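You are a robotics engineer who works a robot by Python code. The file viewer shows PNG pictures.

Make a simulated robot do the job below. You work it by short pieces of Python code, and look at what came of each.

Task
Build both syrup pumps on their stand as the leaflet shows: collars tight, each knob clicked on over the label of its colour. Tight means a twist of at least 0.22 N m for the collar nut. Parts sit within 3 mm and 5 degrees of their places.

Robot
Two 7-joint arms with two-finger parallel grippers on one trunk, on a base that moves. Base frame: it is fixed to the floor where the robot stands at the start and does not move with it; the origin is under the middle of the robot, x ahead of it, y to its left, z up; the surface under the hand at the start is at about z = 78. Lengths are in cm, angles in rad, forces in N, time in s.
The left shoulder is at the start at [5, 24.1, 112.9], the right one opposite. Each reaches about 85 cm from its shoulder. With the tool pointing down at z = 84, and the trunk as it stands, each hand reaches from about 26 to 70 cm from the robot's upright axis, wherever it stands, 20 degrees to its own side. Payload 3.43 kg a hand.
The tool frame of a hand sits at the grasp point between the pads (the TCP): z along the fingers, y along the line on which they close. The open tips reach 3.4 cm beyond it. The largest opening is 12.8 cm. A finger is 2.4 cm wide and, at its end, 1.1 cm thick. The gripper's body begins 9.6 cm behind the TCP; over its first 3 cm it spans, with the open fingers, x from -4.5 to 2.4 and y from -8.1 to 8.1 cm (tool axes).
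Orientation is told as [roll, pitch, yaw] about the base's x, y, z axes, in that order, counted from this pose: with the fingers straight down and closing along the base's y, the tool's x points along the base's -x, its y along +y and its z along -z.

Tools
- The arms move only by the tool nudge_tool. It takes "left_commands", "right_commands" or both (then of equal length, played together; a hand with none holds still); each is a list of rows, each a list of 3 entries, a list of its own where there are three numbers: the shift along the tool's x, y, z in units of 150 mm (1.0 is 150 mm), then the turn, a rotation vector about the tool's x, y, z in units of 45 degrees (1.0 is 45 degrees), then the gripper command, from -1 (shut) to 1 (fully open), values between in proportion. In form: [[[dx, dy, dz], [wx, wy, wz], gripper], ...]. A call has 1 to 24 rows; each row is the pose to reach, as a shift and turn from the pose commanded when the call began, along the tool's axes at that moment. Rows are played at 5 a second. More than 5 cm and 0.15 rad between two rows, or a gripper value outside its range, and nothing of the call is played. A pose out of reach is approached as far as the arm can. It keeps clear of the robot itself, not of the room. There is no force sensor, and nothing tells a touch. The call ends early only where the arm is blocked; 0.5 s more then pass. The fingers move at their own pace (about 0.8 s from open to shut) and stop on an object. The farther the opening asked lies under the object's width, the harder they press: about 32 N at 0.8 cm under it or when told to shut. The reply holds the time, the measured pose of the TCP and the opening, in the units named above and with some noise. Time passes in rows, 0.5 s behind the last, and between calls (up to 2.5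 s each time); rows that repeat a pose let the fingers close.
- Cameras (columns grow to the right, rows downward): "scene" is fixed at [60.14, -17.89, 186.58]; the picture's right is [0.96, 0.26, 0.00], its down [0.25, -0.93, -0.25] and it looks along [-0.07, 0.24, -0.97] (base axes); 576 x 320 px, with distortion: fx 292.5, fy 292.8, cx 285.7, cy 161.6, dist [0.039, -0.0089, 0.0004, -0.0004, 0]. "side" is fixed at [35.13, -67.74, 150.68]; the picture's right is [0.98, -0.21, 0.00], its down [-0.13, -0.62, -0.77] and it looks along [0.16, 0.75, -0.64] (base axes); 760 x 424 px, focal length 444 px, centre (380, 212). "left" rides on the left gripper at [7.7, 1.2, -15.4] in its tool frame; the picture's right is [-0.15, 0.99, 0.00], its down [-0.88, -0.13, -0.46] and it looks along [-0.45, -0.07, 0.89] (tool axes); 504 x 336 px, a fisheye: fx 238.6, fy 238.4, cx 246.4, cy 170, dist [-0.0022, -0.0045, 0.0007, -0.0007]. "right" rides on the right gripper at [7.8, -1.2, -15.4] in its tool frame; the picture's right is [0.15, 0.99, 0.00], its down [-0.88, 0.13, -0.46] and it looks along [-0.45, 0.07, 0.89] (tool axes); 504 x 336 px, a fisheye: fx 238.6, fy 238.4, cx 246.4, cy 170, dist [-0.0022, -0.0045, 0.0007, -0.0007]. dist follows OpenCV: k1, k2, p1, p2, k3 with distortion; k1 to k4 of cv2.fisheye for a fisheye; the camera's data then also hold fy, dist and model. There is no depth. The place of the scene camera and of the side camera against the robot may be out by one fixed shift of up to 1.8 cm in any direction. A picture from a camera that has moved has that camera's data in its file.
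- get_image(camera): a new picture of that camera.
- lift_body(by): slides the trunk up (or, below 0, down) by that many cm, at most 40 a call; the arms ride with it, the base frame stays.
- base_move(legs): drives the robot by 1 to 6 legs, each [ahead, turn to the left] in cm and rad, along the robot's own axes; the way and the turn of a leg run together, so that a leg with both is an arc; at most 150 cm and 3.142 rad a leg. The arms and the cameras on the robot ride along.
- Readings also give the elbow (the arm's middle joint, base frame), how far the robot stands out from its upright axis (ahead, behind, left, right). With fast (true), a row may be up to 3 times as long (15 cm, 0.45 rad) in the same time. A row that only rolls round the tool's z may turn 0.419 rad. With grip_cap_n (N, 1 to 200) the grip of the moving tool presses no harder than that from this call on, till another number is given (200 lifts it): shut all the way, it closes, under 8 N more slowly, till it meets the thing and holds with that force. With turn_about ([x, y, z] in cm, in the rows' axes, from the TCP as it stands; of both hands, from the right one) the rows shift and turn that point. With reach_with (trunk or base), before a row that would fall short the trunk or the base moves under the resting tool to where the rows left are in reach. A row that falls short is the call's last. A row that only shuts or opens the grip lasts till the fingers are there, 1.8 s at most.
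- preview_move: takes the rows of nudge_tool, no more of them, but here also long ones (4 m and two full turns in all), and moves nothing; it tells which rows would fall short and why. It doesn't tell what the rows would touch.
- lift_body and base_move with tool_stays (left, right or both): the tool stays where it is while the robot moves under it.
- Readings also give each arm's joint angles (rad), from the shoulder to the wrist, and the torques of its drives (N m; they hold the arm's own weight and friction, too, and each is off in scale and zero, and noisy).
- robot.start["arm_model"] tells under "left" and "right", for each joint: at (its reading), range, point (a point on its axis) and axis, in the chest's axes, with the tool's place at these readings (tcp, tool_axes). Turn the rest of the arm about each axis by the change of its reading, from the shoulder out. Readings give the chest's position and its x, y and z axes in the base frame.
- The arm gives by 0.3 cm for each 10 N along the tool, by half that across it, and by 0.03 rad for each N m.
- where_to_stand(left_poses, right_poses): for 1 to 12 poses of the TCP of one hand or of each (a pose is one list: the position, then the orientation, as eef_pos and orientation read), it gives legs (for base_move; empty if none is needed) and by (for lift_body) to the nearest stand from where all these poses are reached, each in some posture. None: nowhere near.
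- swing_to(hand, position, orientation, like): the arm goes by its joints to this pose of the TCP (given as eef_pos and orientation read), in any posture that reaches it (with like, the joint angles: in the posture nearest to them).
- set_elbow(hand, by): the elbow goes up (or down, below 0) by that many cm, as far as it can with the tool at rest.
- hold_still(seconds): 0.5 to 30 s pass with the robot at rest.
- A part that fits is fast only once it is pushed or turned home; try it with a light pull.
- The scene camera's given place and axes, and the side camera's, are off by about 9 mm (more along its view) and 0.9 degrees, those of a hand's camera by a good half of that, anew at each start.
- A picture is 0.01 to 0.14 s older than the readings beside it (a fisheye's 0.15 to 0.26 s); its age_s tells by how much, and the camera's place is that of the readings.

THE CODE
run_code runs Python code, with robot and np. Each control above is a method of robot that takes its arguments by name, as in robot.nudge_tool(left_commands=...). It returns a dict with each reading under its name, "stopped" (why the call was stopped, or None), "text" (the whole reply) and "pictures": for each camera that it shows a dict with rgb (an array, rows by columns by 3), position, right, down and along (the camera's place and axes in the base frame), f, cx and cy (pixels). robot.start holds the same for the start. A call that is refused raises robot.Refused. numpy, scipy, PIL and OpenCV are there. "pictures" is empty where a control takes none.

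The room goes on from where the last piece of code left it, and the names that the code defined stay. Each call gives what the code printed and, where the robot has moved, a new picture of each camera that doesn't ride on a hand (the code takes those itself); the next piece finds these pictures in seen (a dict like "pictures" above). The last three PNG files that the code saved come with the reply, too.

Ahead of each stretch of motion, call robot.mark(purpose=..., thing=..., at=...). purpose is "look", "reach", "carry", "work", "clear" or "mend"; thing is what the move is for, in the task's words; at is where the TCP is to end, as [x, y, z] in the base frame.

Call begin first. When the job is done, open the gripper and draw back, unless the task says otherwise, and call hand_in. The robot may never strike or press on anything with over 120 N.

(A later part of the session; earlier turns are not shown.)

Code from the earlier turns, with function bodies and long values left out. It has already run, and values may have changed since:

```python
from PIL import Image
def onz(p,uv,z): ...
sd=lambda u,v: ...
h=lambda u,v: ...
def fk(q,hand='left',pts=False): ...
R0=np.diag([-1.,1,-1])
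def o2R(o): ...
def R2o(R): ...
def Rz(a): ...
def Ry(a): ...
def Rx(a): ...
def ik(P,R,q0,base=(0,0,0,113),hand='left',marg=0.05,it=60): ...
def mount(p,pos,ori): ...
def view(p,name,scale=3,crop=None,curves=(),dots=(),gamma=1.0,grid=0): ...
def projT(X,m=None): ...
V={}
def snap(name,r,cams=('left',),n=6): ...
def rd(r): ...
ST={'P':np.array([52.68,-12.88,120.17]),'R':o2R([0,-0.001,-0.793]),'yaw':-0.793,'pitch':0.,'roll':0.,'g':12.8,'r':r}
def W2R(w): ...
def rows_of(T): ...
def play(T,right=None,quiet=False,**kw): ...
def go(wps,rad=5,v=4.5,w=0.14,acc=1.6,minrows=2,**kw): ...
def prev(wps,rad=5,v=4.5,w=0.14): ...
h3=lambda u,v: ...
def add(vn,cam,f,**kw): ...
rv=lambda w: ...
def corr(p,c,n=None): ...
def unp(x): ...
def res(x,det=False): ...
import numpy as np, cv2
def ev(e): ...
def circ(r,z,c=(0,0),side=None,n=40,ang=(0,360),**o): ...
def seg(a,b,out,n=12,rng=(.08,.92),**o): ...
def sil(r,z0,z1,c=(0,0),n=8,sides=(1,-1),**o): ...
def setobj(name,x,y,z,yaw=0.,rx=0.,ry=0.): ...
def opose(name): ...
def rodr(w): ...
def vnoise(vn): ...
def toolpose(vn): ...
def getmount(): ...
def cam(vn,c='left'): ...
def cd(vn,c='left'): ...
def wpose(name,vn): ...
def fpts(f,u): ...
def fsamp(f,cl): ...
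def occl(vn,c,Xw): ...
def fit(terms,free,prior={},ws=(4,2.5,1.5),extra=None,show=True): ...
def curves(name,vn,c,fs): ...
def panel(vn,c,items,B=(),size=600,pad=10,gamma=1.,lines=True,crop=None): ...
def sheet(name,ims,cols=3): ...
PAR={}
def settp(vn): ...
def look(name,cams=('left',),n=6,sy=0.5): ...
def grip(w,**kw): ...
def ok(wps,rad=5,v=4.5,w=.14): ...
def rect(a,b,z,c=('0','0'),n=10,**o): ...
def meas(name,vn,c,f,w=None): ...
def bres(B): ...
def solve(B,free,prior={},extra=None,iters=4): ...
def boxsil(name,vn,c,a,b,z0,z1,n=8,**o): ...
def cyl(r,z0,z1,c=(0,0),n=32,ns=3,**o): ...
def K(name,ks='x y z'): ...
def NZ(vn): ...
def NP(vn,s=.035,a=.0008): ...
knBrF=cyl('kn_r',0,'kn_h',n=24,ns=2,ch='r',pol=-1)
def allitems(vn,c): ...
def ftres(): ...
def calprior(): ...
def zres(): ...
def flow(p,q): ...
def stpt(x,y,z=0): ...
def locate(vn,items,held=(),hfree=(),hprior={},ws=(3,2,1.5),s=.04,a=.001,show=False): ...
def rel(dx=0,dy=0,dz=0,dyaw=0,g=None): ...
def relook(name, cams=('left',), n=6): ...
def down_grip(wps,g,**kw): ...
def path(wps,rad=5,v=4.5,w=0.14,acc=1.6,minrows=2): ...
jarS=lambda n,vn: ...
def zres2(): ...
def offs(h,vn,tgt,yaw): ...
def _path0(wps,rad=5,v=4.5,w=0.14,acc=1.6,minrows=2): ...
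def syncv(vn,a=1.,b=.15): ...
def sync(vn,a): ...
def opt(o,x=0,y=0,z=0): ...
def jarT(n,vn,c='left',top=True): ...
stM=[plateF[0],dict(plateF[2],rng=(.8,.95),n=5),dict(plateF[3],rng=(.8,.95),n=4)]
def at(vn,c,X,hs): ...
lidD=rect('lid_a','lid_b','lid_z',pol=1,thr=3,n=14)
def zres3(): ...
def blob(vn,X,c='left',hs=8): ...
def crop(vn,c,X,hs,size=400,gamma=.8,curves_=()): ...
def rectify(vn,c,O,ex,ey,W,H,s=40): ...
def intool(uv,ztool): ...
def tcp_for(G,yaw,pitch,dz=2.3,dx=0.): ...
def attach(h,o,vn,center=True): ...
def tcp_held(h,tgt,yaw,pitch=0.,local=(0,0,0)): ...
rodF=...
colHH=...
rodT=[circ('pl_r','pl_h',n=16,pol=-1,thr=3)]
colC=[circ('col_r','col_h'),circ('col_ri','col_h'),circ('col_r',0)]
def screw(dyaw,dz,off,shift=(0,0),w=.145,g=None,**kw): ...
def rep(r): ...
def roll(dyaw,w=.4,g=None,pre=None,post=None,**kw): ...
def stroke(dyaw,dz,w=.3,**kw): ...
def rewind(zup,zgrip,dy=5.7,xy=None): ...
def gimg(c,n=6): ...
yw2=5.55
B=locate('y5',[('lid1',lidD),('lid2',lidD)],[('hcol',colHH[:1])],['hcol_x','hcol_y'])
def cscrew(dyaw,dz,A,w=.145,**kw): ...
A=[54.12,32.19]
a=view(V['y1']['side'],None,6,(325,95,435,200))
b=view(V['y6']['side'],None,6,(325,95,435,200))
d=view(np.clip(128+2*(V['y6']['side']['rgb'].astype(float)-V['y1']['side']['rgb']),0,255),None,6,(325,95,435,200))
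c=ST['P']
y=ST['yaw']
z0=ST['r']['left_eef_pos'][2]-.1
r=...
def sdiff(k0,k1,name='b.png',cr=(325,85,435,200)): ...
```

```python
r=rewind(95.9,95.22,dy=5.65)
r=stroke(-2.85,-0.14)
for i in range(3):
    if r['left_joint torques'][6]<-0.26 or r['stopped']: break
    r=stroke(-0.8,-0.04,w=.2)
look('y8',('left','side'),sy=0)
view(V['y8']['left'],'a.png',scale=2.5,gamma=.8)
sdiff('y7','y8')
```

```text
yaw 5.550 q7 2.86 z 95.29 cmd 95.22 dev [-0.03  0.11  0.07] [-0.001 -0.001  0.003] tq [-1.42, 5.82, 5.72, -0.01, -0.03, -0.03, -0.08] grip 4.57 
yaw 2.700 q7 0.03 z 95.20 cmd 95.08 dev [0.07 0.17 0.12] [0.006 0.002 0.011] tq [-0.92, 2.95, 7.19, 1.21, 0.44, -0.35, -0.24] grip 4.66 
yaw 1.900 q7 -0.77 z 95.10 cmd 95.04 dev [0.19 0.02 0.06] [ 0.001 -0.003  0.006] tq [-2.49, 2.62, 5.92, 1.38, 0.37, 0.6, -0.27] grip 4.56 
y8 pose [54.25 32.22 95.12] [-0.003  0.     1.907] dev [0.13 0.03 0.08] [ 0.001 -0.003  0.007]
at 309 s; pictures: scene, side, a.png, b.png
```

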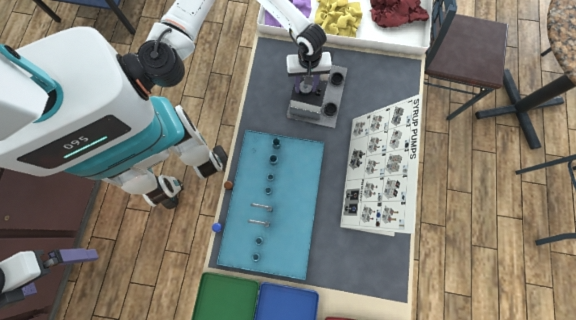

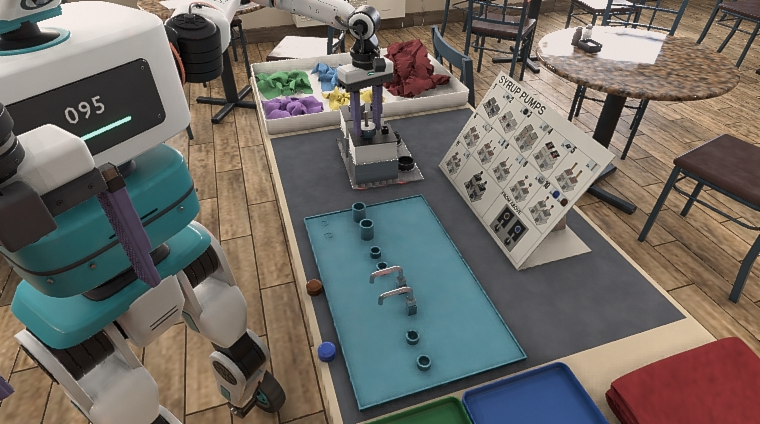

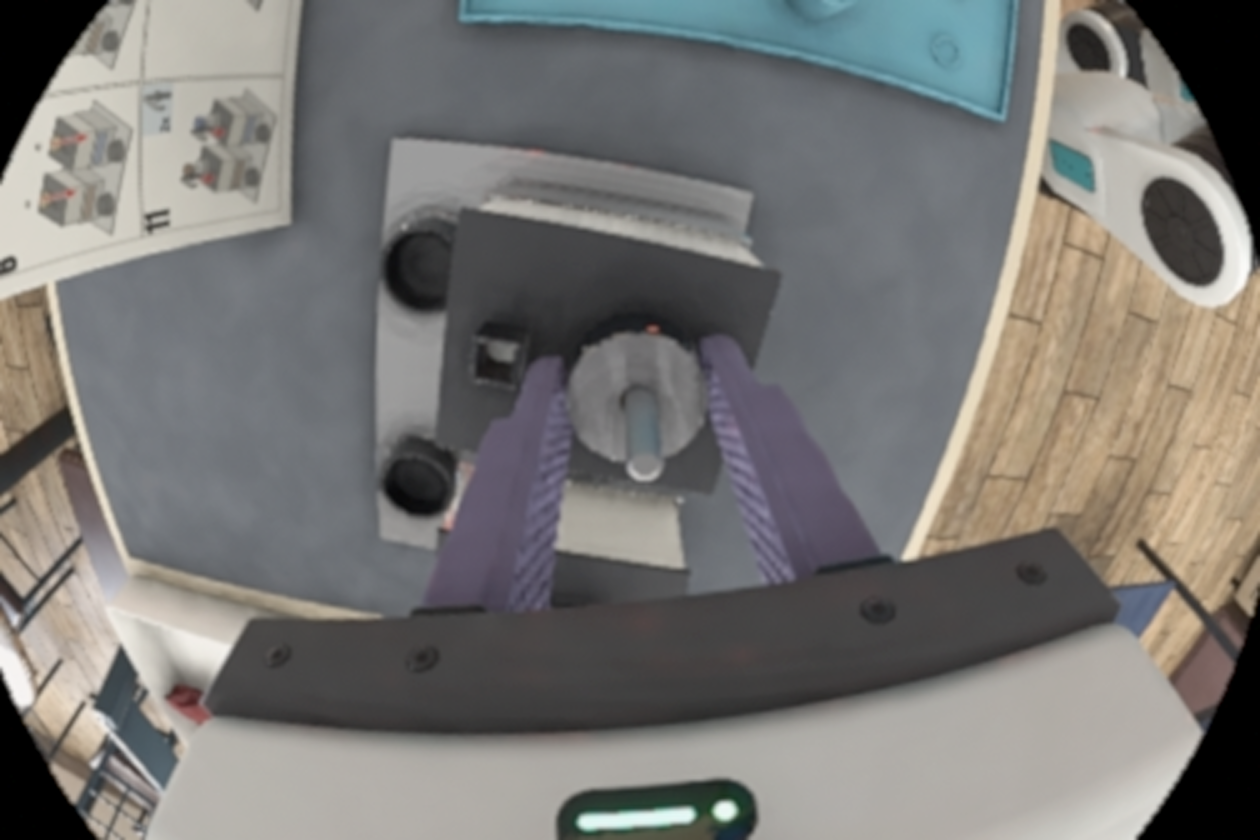

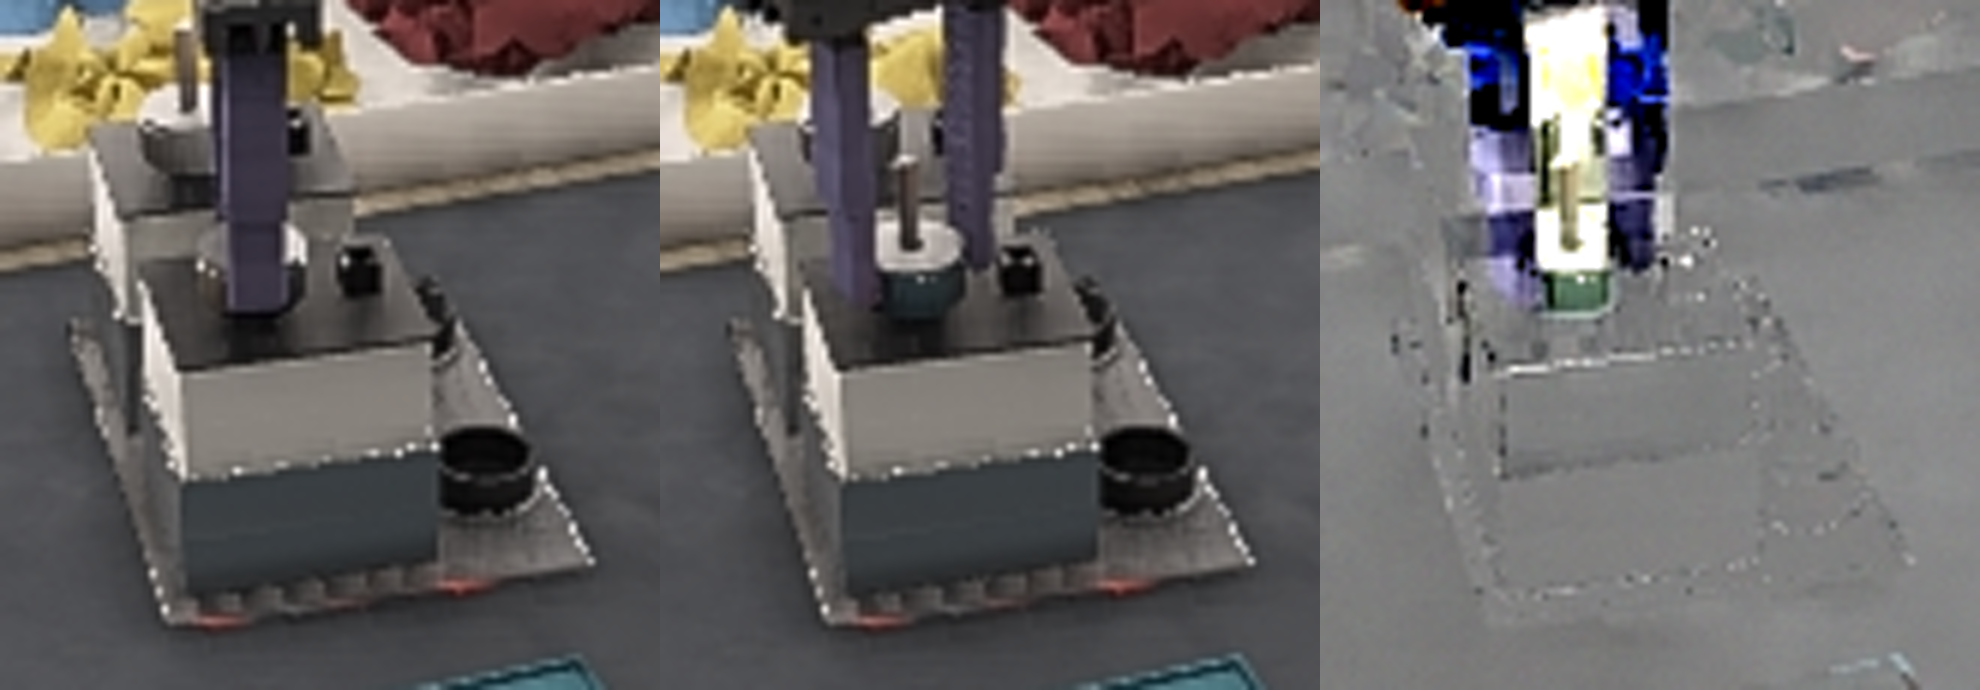

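```python
c=ST['P']
r=roll(-0.2,.08,pre=[[c[0],c[1],c[2],ST['yaw'],0,3.4,0]],grip_cap_n=27)
look('y9',('left','side'),sy=0)
sdiff('y8','y9')
Image.fromarray(np.hstack([view(V[k]['left'],None,7,(200,110,320,210),gamma=.8) for k in('y8','y9')])).save('a.png')
```

```text
yaw 1.700 q7 -0.96 z 95.08 cmd 95.04 dev [ 0.19 -0.01  0.04] [-0.001  0.001  0.013] tq [-2.58, 4.11, 5.58, 1.55, 0.28, 0.46, -0.55] grip 4.64 
y9 pose [54.26 32.22 95.02] [ 0.001 -0.001  1.714] dev [ 0.14  0.03 -0.02] [0.001 0.001 0.014]
at 311 s; pictures: scene, side, b.png, a.png
```

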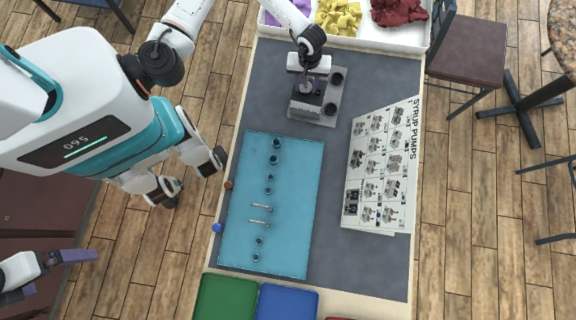

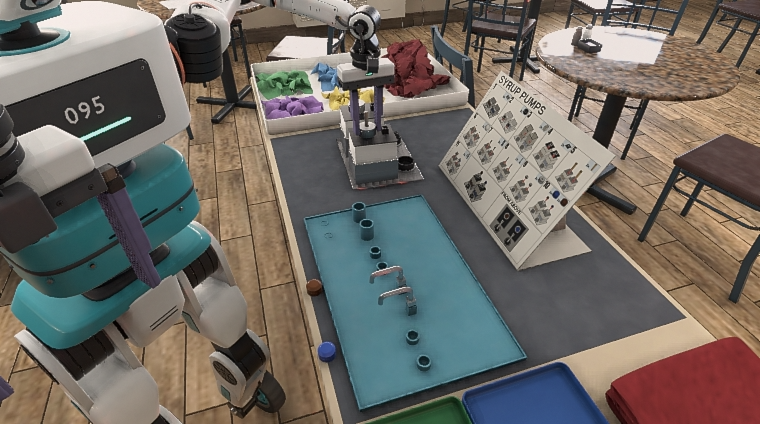

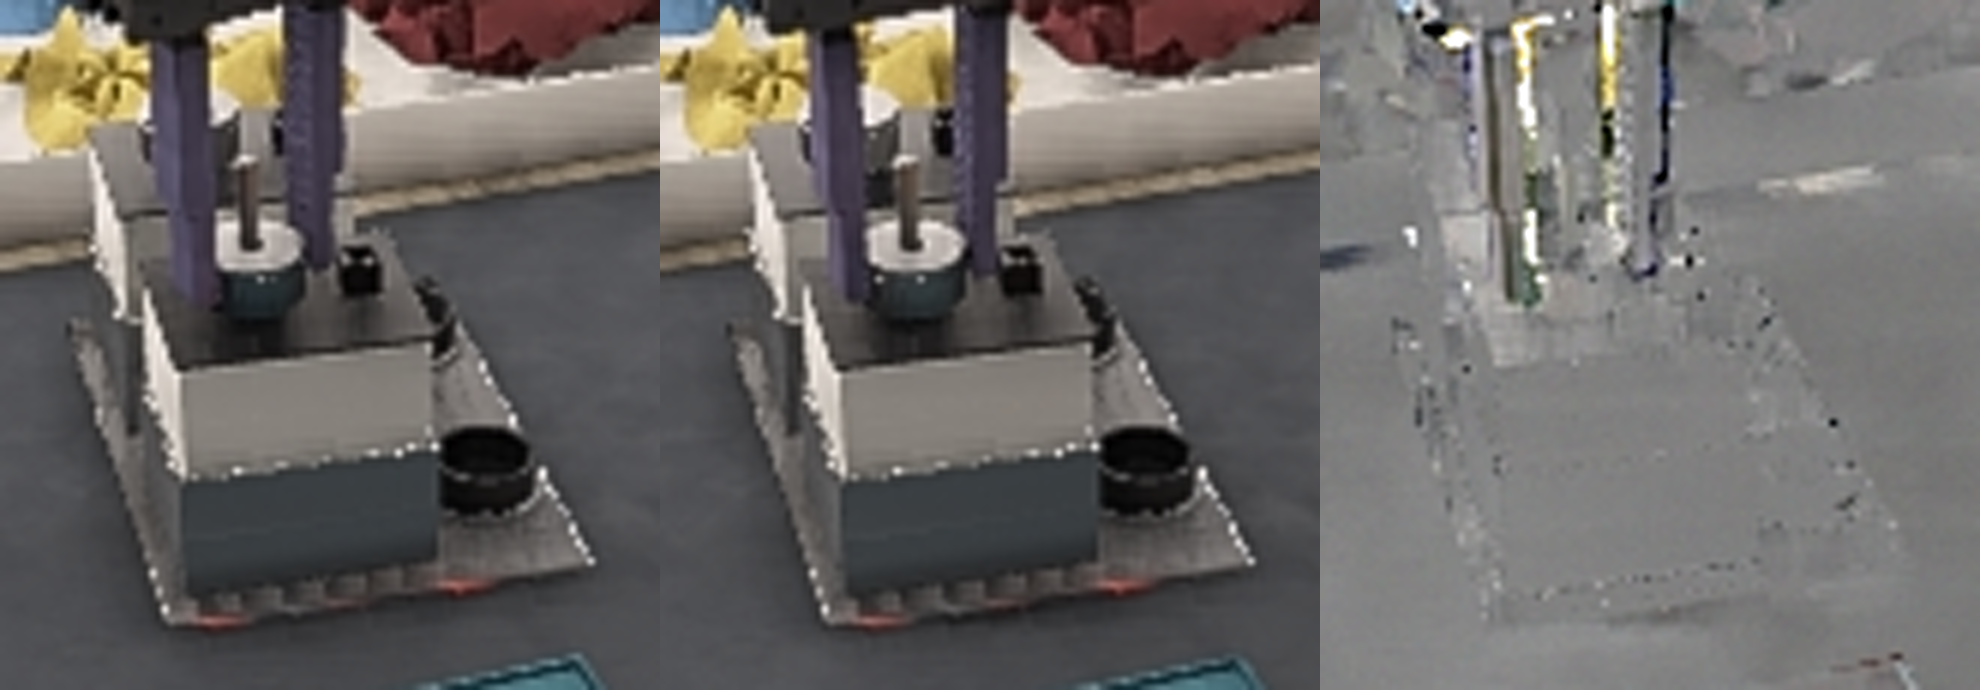

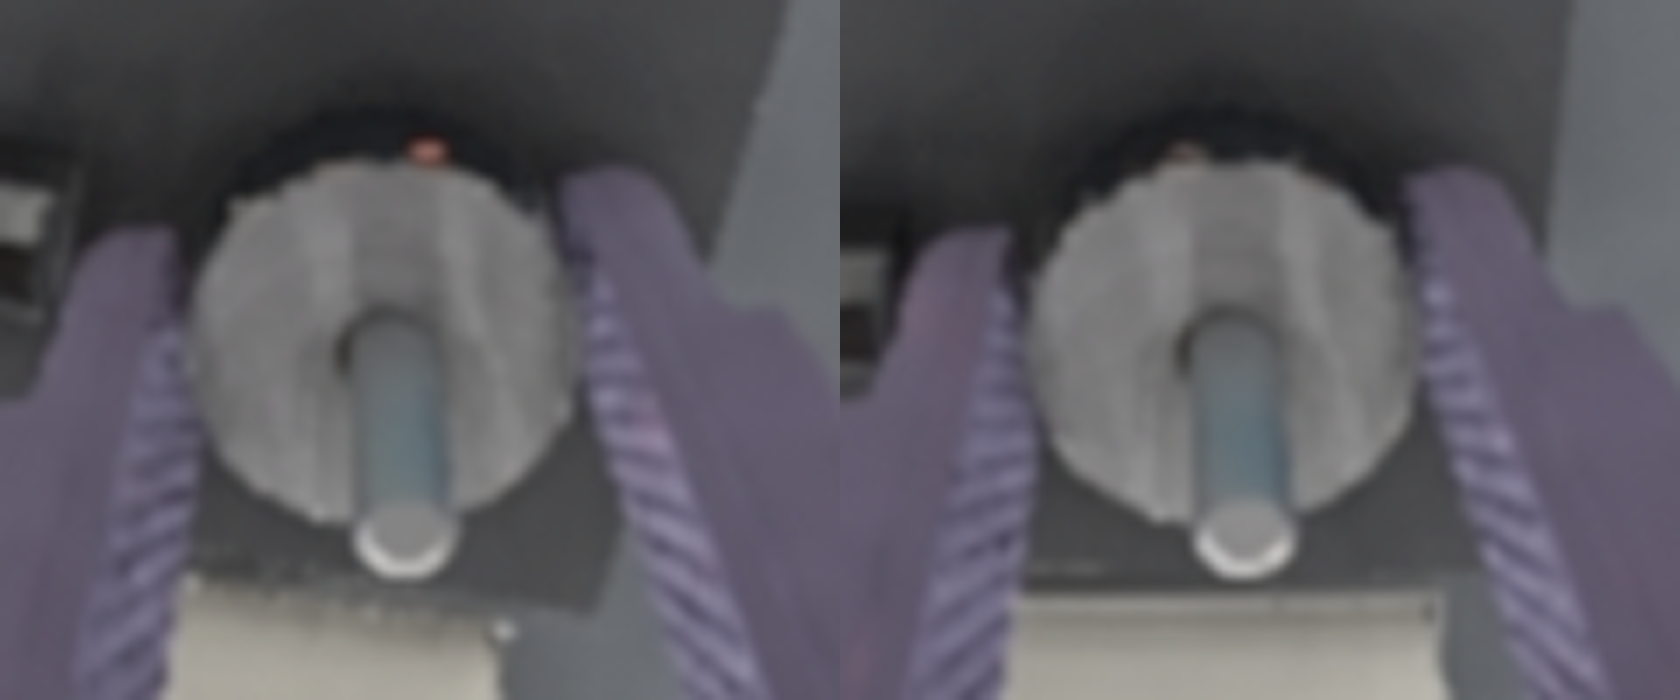

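```python
s=opt('knBr'); yw=np.pi+.09; c=ST['P']
wp=[[c[0]+.08,c[1],97.5,1.7,0,5.15],[53.6,30.5,101.3,1.8],[47.5,18,99,2.4],[39.5,0,90,3.0],[s[0]+.4,s[1]+.5,85.6,yw-.03],[s[0],s[1],83.8,yw]]
if ok(wp,3):
    print(path(wp,3).round(2))
    robot.mark(purpose='clear',thing='collar nut of the near pump',at=[53.6,30.5,101.3])
    r=grip(5.15,grip_cap_n=200)
    robot.mark(purpose='reach',thing='brown knob',at=[s[0],s[1],81.75])
    r=go(wp,3)
    look('n1',('left','side'))
    B=fit([('knBr','n1','left',knBrF)],['knBr_x','knBr_y'])
    Image.fromarray(panel('n1','left',[('knBr',knBrF)],B,size=700,pad=40)).save('a.png')
    view(V['n1']['left'],'c.png',scale=2.5,gamma=.8)
    view(V['n1']['side'],'b.png',8,(325,85,435,160))
```

```text
16 rows: every row is in reach
[[ 54.14  32.11  96.73   1.7    0.     5.15   0.  ]
 [ 53.79  31.06  99.9    1.77   0.     5.15   0.  ]
 [ 52.55  28.36 100.88   1.9    0.     5.15   0.  ]
 [ 51.16  25.51 100.38   2.04   0.     5.15   0.  ]
 [ 49.77  22.66  99.86   2.18   0.     5.15   0.  ]
 [ 48.37  19.79  99.31   2.31   0.     5.15   0.  ]
 [ 46.82  16.46  98.2    2.45   0.     5.15   0.  ]
 [ 45.19  12.79  96.4    2.57   0.     5.15   0.  ]
 [ 43.56   9.14  94.57   2.7    0.     5.15   0.  ]
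 [ 41.94   5.48  92.74   2.82   0.     5.15   0.  ]
 [ 40.31   1.83  90.91   2.94   0.     5.15   0.  ]
 [ 38.45  -1.54  88.79   3.05   0.     5.15   0.  ]
 [ 36.57  -4.33  86.61   3.15   0.     5.15   0.  ]
 [ 35.61  -5.7   85.02   3.21   0.     5.15   0.  ]
 [ 35.31  -6.11  84.07   3.23   0.     5.15   0.  ]
 [ 35.25  -6.18  83.8    3.23   0.     5.15   0.  ]]
t 311.5 stopped None pos [54.12, 32.18, 95.19] ori [0.001, 0.001, 1.701] grip 5.1 
 q [1.333, 2.225, -1.604, 1.908, -1.504, 1.316, -0.976] tq [-2.03, 4.11, 6.37, 0.66, -0.04, 0.01, -0.05] elb [27.21, 43.16, 125.97] chest [-0.02, -0.15, 122.19] base [0.15, 0.01, -0.796]
rows 16 cmd [35.253 -6.181 83.8    3.232  0.     5.15   0.   ] dev [0.19 0.02 0.15] [ 0.002 -0.002 -0.002]
t 315.0 stopped None pos [35.44, -6.16, 83.95] ori [-0.002, 0.002, -3.054] grip 5.1 
 q [1.0, 1.009, -1.531, 2.309, -2.094, 1.456, 2.206] tq [8.34, 3.91, 4.84, 4.04, -0.07, -0.04, -0.14] elb [49.23, 20.02, 112.06] chest [0.0, 0.03, 121.77] base [0.15, 0.01, -0.796]
n1 pose [35.43 -6.16 83.86] [-0.003  0.002 -3.055] dev [0.18 0.02 0.06] [ 0.003 -0.002 -0.003]
n 23 mad 0.52 knBr_x=35.286(0.014) knBr_y=-6.331(0.011)
at 315 s; pictures: scene, side, a.png, c.png, b.png
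```

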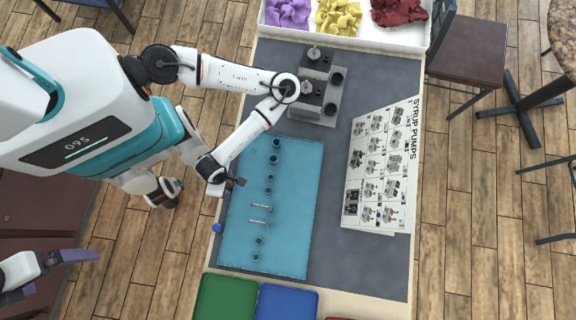

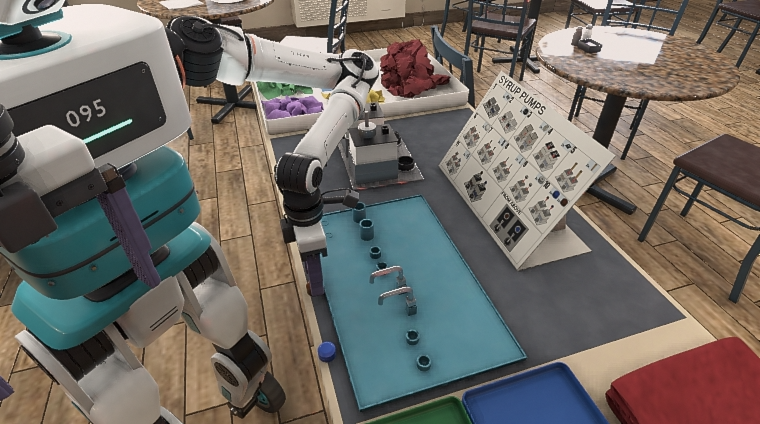

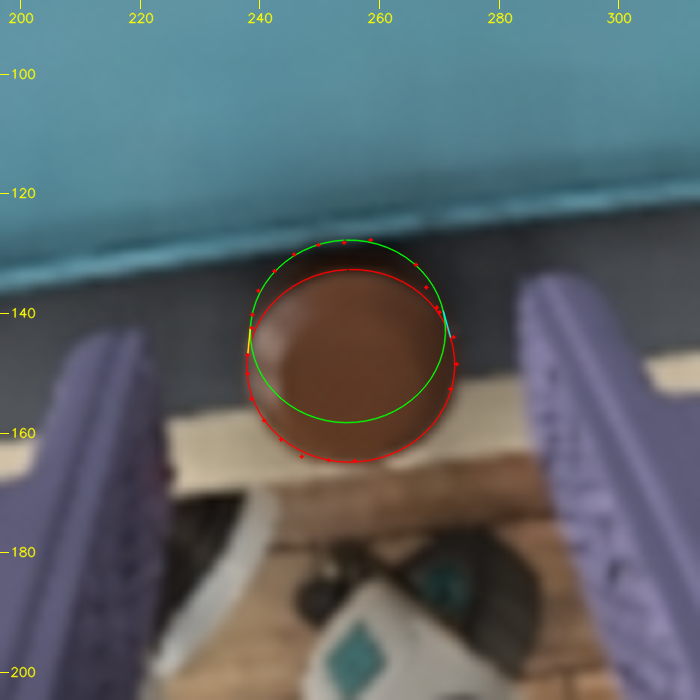

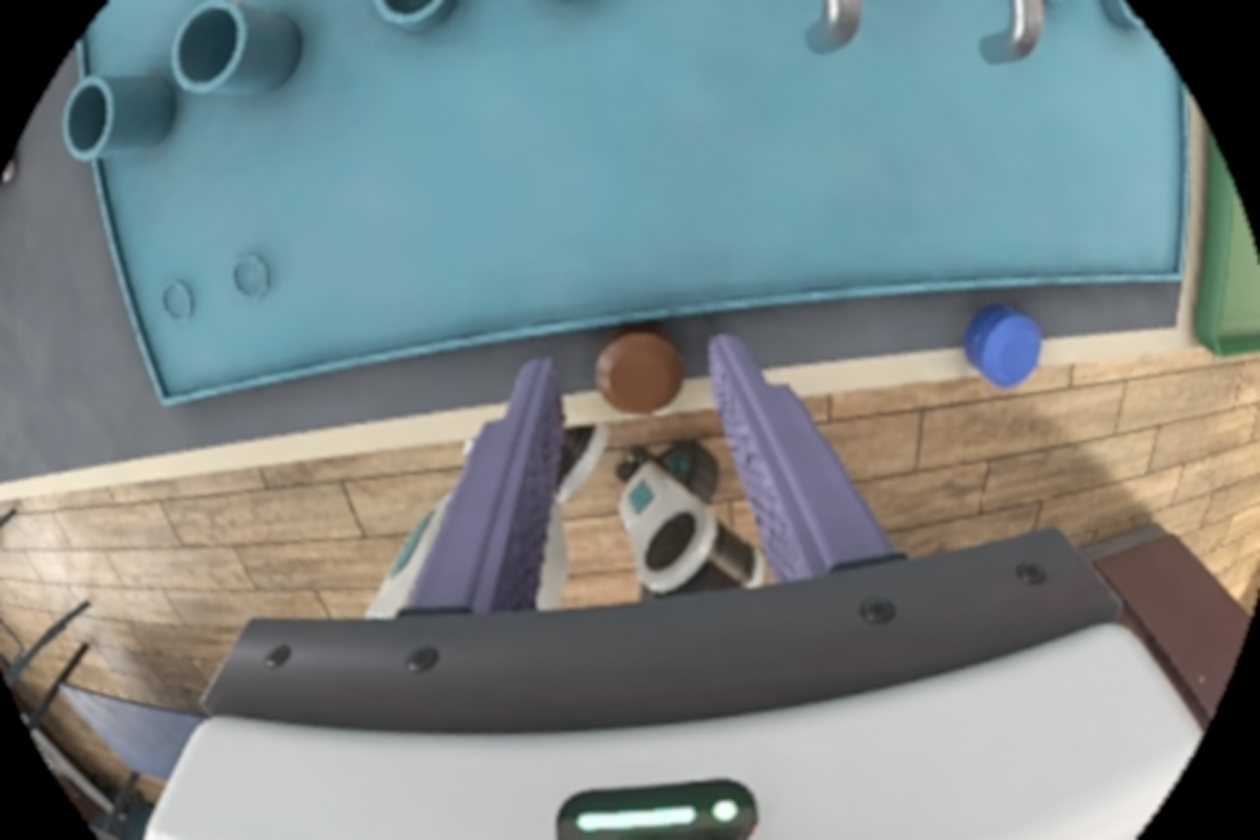

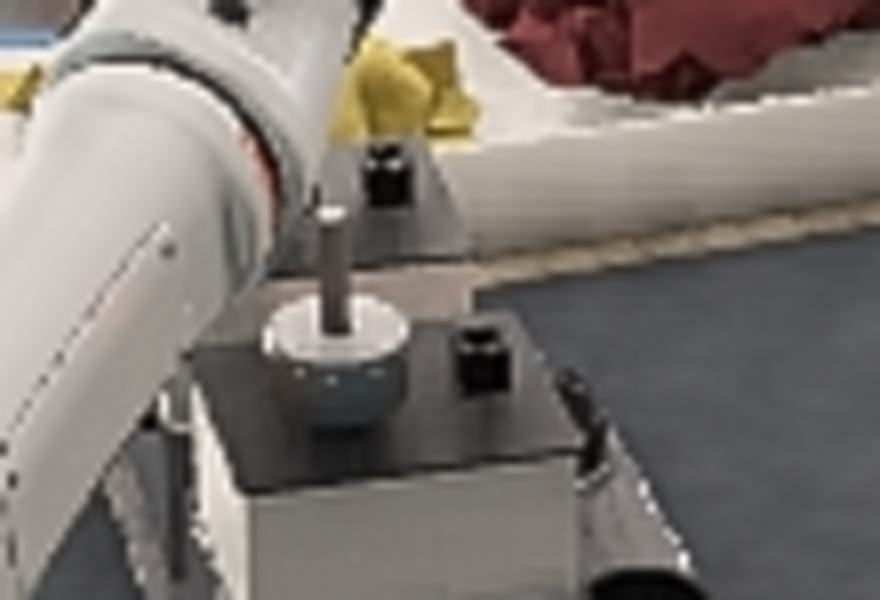

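```python
s=opt('knBr')
r=down_grip([[s[0]-.08,s[1],81.68,yw,0,5.15]],0,v=1.2,grip_cap_n=200)
look('n2',('left','side'))
attach('hkn','knBr','n2')
sheet('a.png',[crop('n2','left',opt('knBr',0,0,1),34,640),crop('n1','left',opt('knBl',0,0,.7),24,640),crop('n2','side',opt('knBl',0,0,.7),14,640)],3)
```

```text
rows 6 cmd [35.206 -6.331 81.68   3.232  0.     0.     0.   ] dev [ 0.05 -0.11  0.09] [ 0.003 -0.001  0.004]
t 317.3 stopped None pos [35.26, -6.44, 81.77] ori [-0.003, 0.001, -3.048] grip 3.09 
 q [0.958, 0.983, -1.552, 2.265, -2.149, 1.422, 2.211] tq [8.56, 3.27, 4.67, 3.96, -0.03, 0.02, -0.07] elb [48.89, 19.66, 110.87] chest [0.0, 0.03, 121.77] base [0.15, 0.01, -0.796]
n2 pose [35.24 -6.42 81.73] [-0.003  0.001 -3.048] dev [ 0.04 -0.09  0.05] [ 0.003 -0.001  0.003]
attach [-0.048 -0.073 -3.644] [ 0.003 -0.001  0.   ]
at 317 s; pictures: scene, side, a.png
```

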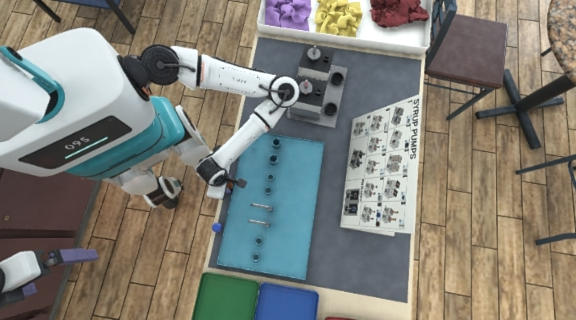

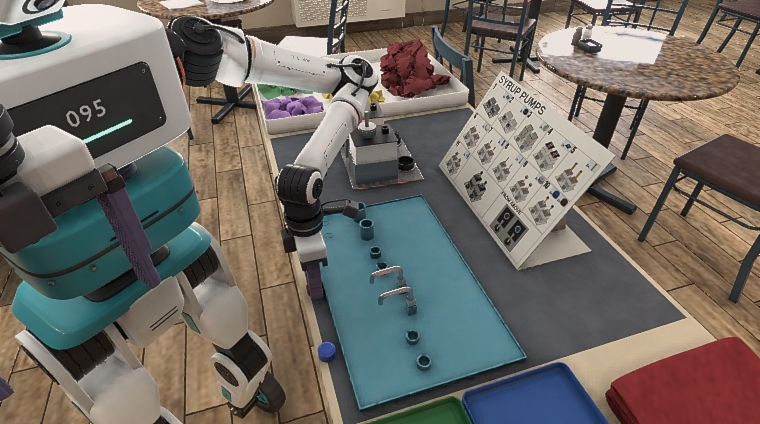

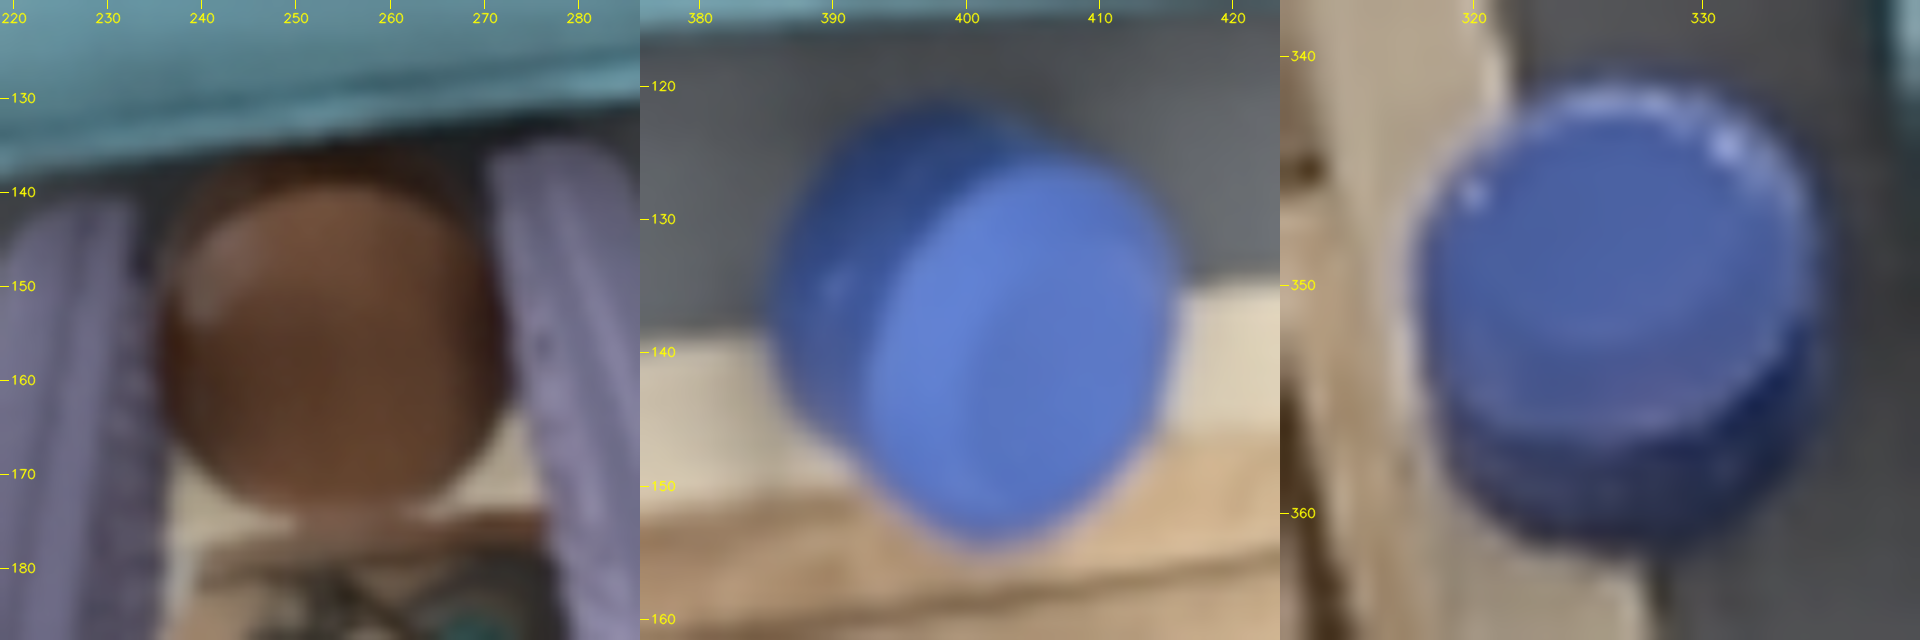

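```python
PAR['kn_r']=1.58; PAR['kn_h']=1.42; PAR['kn_r2']=1.15; PAR['kn_h2']=1.75
knO=lambda ch:[circ('kn_r',0,side='near',n=28,ch=ch,pol=-1),circ('kn_r','kn_h',side='far',n=28,ch=ch,pol=-1),sil('kn_r',.2,'kn_h-.2',n=2,ch=ch,pol=-1),circ('kn_r','kn_h',side='near',n=28,pol=-1,thr=3)]
knC=[circ('kn_r',0),circ('kn_r','kn_h'),circ('kn_r2','kn_h2')]
T=[('knBl',vn,c,knO('b')) for vn,c in[('n1','left'),('n2','left'),('n2','side'),('n1','side')]]+[('knBr','n1','left',knO('r')),('knBr','y9','side',knO('r'))]
B=fit(T,['knBl_x','knBl_y','knBr_x','knBr_y','kn_r','kn_h'])
attach('hkn','knBr','n2')
hknF=lambda ch:[circ('kn_r','kn_h',side='near',n=16,ang=(-55,55),rel=1,pol=-1,thr=3,noocc=1),circ('kn_r','kn_h',n=16,ang=(130,230),rel=1,ch=ch,pol=-1,noocc=1)]
B2=fit([('hkn','n2','left',hknF('r'))],['hkn_x','hkn_y'])
ims=[panel(vn,c,[(o,knC)],B,size=480,pad=8) for o,vn,c,_ in T]+[panel('n2','left',[('hkn',knC)],B2,size=480,pad=8)]
sheet('a.png',ims,4)
# lids after tightening, against the stand
for vn in ['y7','y9']:
    locate(vn,[('stand',stM)] ) if False else None
print([f for f in stM][:3])
```

```text
n 251 mad 0.28 knBl_x=35.795(0.006) knBl_y=-21.712(0.007) knBr_x=35.263(0.010) knBr_y=-6.347(0.008) kn_r=1.567(0.004) kn_h=1.588(0.009)
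attach [-0.024 -0.06  -3.644] [ 0.003 -0.001  0.   ]
n 14 mad 0.10 hkn_x=0.041(0.009) hkn_y=0.031(0.016)
[{'t': 's', 'a': '((st_x1+st_x0)/2+(1)*((st_x1-st_x0)/2),0+(-1)*(st_y),st_t)', 'b': '((st_x1+st_x0)/2+(1)*((st_x1-st_x0)/2),0+(1)*(st_y),st_t)', 'out': (1, 0, 0), 'n': 16, 'rng': (0.08, 0.92), 'pol': -1}, {'t': 's', 'a': '((st_x1+st_x0)/2+(-1)*((st_x1-st_x0)/2),0+(1)*(st_y),st_t)', 'b': '((st_x1+st_x0)/2+(1)*((st_x1-st_x0)/2),0+(1)*(st_y),st_t)', 'out': (0, 1, 0), 'n': 5, 'rng': (0.8, 0.95), 'pol': -1}, {'t': 's', 'a': '((st_x1+st_x0)/2+(-1)*((st_x1-st_x0)/2),0+(-1)*(st_y),st_t)', 'b': '((st_x1+st_x0)/2+(1)*((st_x1-st_x0)/2),0+(-1)*(st_y),st_t)', 'out': (0, -1, 0), 'n': 4, 'rng': (0.8, 0.95), 'pol': -1}]
at 317 s; pictures: a.png
```

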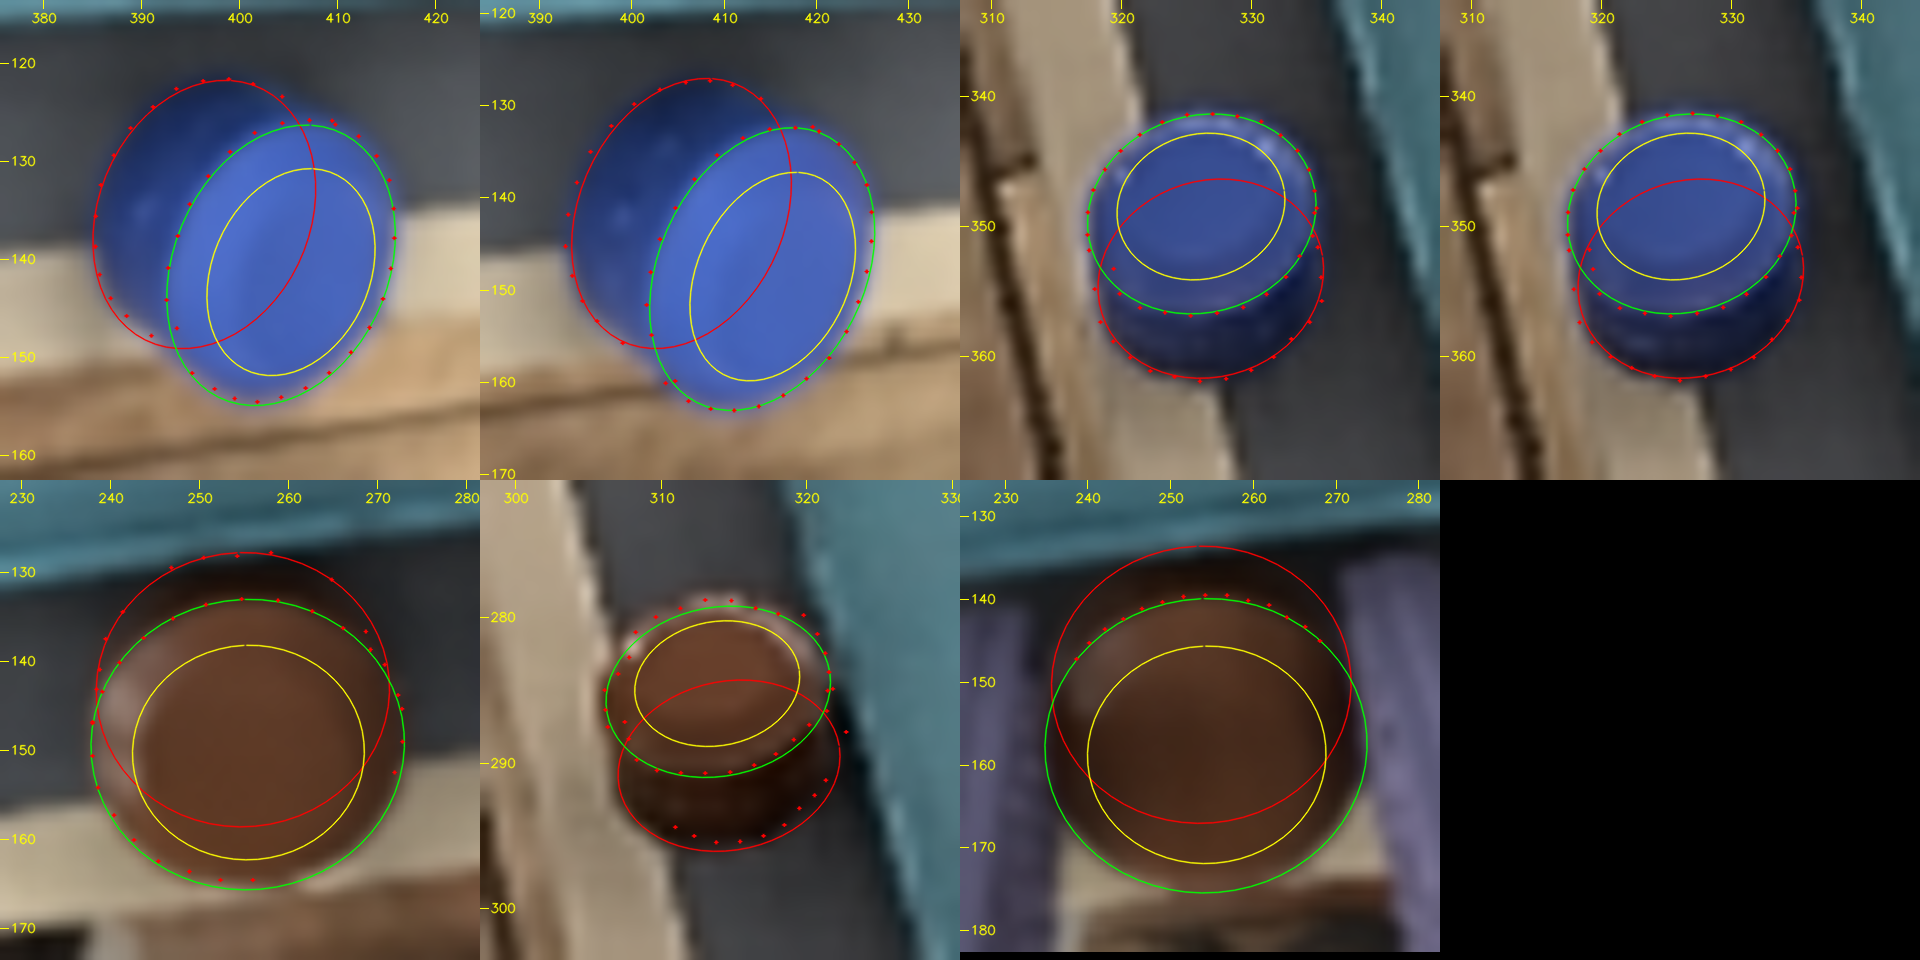

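```python
PAR['kn_r2']=1.05; PAR['kn_h2']=2.05
tg=np.array([54.17,32.22,98.3]); yk=1.45
H=tcp_held('hkn',tg,yk); c=ST['P']
wp=[[c[0],c[1],c[2]+2.5,yw],[40,1,91,2.85],[48,18,101,2.1],[H[0]-.7,H[1]-1.8,103.3,yk+.1],[H[0],H[1],H[2],yk]]
if ok(wp,3):
    print(path(wp,3).round(2))
    robot.mark(purpose='carry',thing='brown knob',at=[H[0],H[1],99.6])
    r=go(wp,3)
    look('n3',('left','side'),sy=0)
    view(V['n3']['left'],'c.png',scale=2.5,gamma=.8)
    view(V['n3']['side'],'b.png',10,(335,85,405,150))
```

```text
17 rows: every row is in reach
[[ 35.33  -6.22  83.32   3.22   0.     0.     0.  ]
 [ 36.39  -4.58  85.86   3.14   0.     0.     0.  ]
 [ 38.05  -2.02  88.22   3.01   0.     0.     0.  ]
 [ 39.68   0.6   90.51   2.87   0.     0.     0.  ]
 [ 41.16   3.47  92.45   2.74   0.     0.     0.  ]
 [ 42.57   6.47  94.22   2.61   0.     0.     0.  ]
 [ 43.99   9.47  95.98   2.48   0.     0.     0.  ]
 [ 45.4   12.47  97.75   2.34   0.     0.     0.  ]
 [ 46.81  15.47  99.51   2.21   0.     0.     0.  ]
 [ 48.2   18.47 100.91   2.08   0.     0.     0.  ]
 [ 49.53  21.45 101.64   1.95   0.     0.     0.  ]
 [ 50.86  24.43 102.2    1.81   0.     0.     0.  ]
 [ 52.18  27.41 102.75   1.68   0.     0.     0.  ]
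 [ 53.33  30.04 102.91   1.56   0.     0.     0.  ]
 [ 53.9   31.43 102.46   1.49   0.     0.     0.  ]
 [ 54.13  32.02 102.06   1.46   0.     0.     0.  ]
 [ 54.2   32.18 101.94   1.45   0.     0.     0.  ]]
rows 17 cmd [ 54.196  32.176 101.944   1.45    0.      0.      0.   ] dev [-0.03  0.12 -0.  ] [-0.004  0.002  0.004]
t 321.2 stopped None pos [54.17, 32.3, 101.94] ori [0.002, 0.004, 1.454] grip 3.09 
 q [1.37, 2.255, -1.395, 1.901, -1.44, 1.548, -1.239] tq [-2.12, 3.94, 6.55, 0.71, 0.01, -0.05, -0.05] elb [26.45, 43.64, 125.87] chest [-0.02, 0.04, 121.88] base [0.15, 0.01, -0.796]
n3 pose [ 54.17  32.25 101.9 ] [0.002 0.004 1.453] dev [-0.03  0.07 -0.04] [-0.004  0.002  0.003]
at 321 s; pictures: scene, side, c.png, b.png
```

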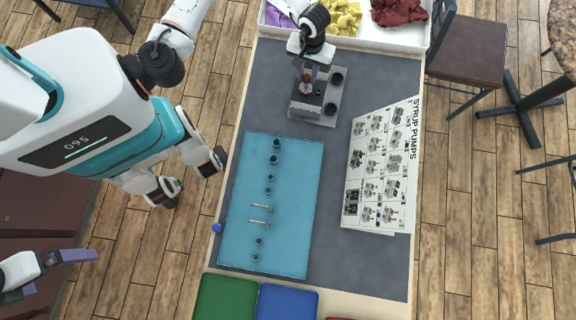

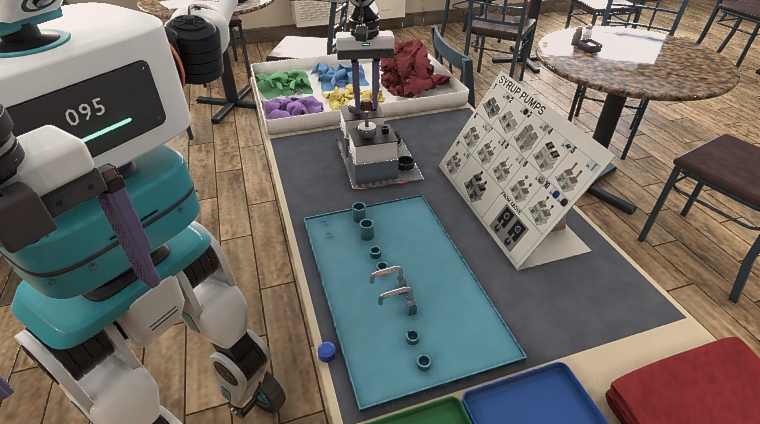

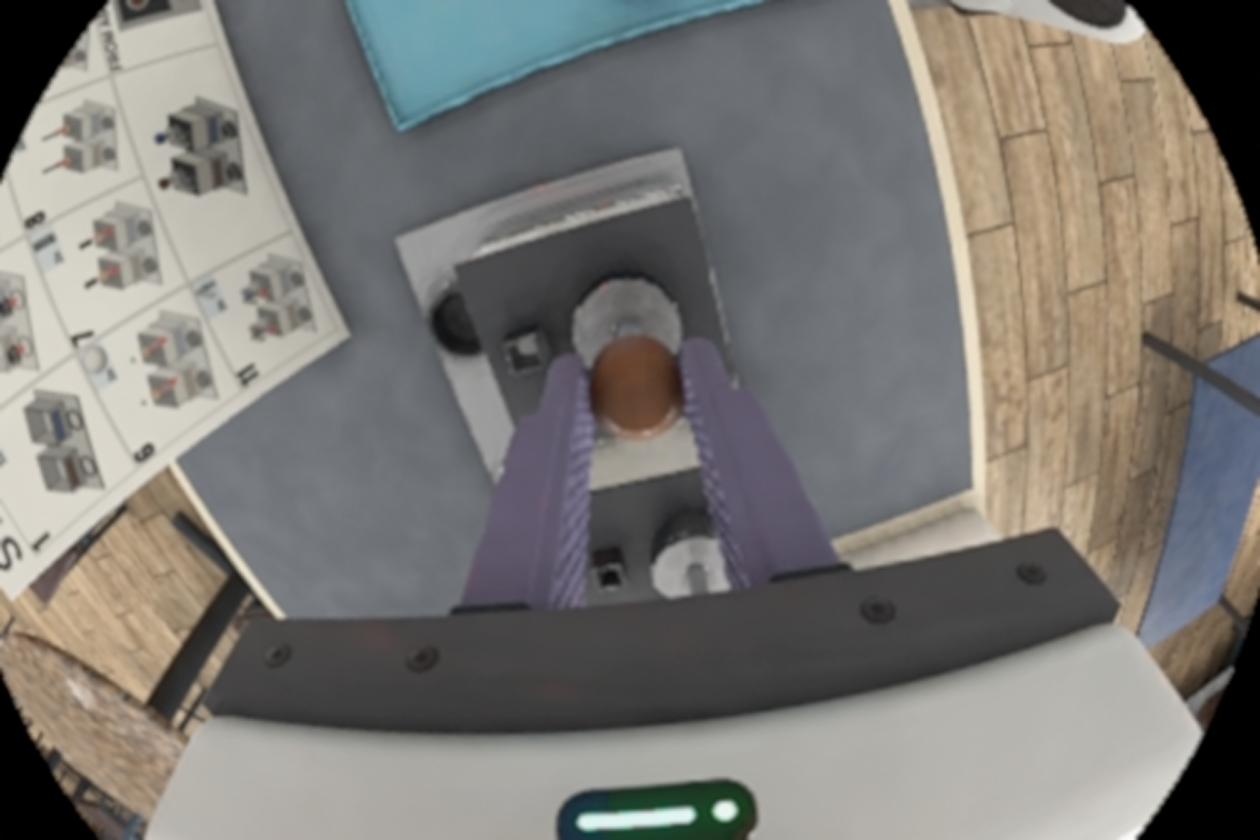

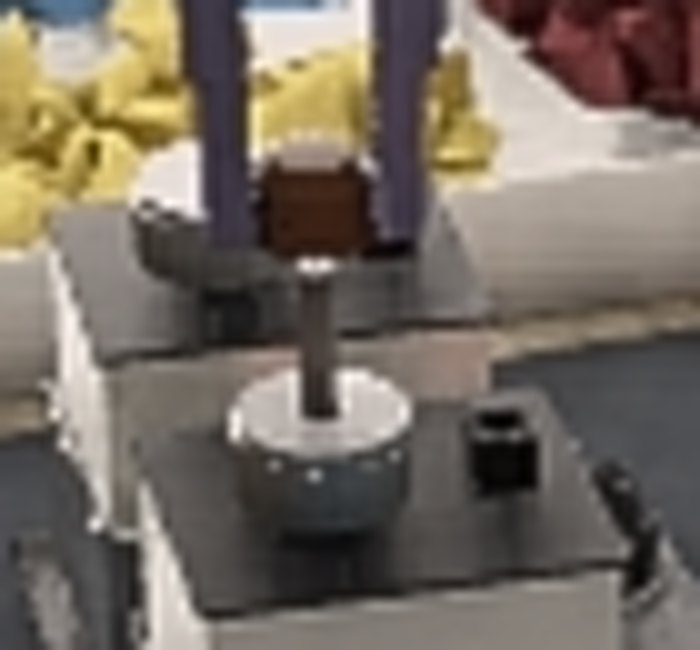

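```python
old={k:PAR[k] for k in PAR if k.startswith('lid2') or k.startswith('lid1')}
stE=[seg('(st_x1,-st_y,st_t)','(st_x1,st_y,st_t)',(1,0,0),12,pol=-1),seg('(st_x0,-st_y,st_t)','(st_x1,-st_y,st_t)',(0,-1,0),14,pol=-1),seg('(st_x0,-st_y,st_t)','(st_x0,st_y,st_t)',(-1,0,0),12,pol=-1)]
setobj('col2',54.17,32.25,91.0)
colT=[circ('col_r','col_h',n=32,pol=-1)]
terms=[('lid2',vn,'left',lidD) for vn in('n3','y9')]+[('col2',vn,'left',colT) for vn in('n3','y9')]+[('hkn','n3','left',hknF('r'))]+[('stand',vn,'left',stE[:2]) for vn in('n3','y9')]
B=fit(terms,NZ('n3')+NZ('y9')+['lid2_x','lid2_y','lid2_yaw','col2_x','col2_y','col2_z','hkn_x','hkn_y'],{**NP('n3',.05,.001),**NP('y9',.05,.001)},ws=(3,2,1.5))
print(old); print(opt('lid2','nk_x',0,0), wpose('hkn','n3')[0])
p=cd('y9'); print('rod top y9',onz(p,(257.8,186.8),97.0))
setobj('pl2',*onz(p,(257.8,186.8),97.0)[:2],88.69)
B3=fit([('pl2','n3','side',[sil('pl_r',5,'pl_h-.5',n=8,thr=3)]),('pl2','n1','side',[sil('pl_r',5,'pl_h-.5',n=8,thr=3)])],['pl2_x'],ws=(2,1.5))
sheet('a.png',[panel('n3','left',[('lid2',lidD),('col2',colC),('hkn',knC),('pl2',rodF),('stand',stE)],B,size=640,pad=8),panel('n3','left',[('col2',colC),('hkn',knC),('pl2',rodF)],B,size=640,pad=8),panel('y9','left',[('col2',colC),('pl2',rodF)],B,size=640,pad=8),panel('n3','side',[('col2',colC),('hkn',knC),('pl2',rodF)],B3,size=640,pad=5)],2)
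```

```text
n 153 mad 0.34 lid2_x=55.656(0.022) lid2_y=32.382(0.016) lid2_yaw=3.146(0.003) col2_x=54.242(0.023) col2_y=32.362(0.024) col2_z=91.119(0.054) hkn_x=0.073(0.010) hkn_y=-0.004(0.017)
{'lid2_x': 55.52358838067386, 'lid2_y': 32.22854418359773, 'lid2_z': 89.73499132049801, 'lid2_yaw': 3.162233159527376, 'lid2_rx': 0.0, 'lid2_ry': 0.0, 'lid1_x': 55.24894480927574, 'lid1_y': 45.85982297701232, 'lid1_z': 89.75289643167088, 'lid1_yaw': 3.1620178759402617, 'lid1_rx': 0.0, 'lid1_ry': 0.0, 'lid2p_x': 55.553843898324644, 'lid2p_y': 32.20781625039682, 'lid2p_z': 89.73750186938169, 'lid2p_yaw': 3.1624036377196405, 'lid2p_rx': 0.0, 'lid2p_ry': 0.0}
[54.253 32.376 89.735] [54.075 32.385 98.305]
rod top y9 [54.181 32.487 97.   ]
n 31 mad 0.37 pl2_x=54.256(0.019)
at 321 s; pictures: a.png
```

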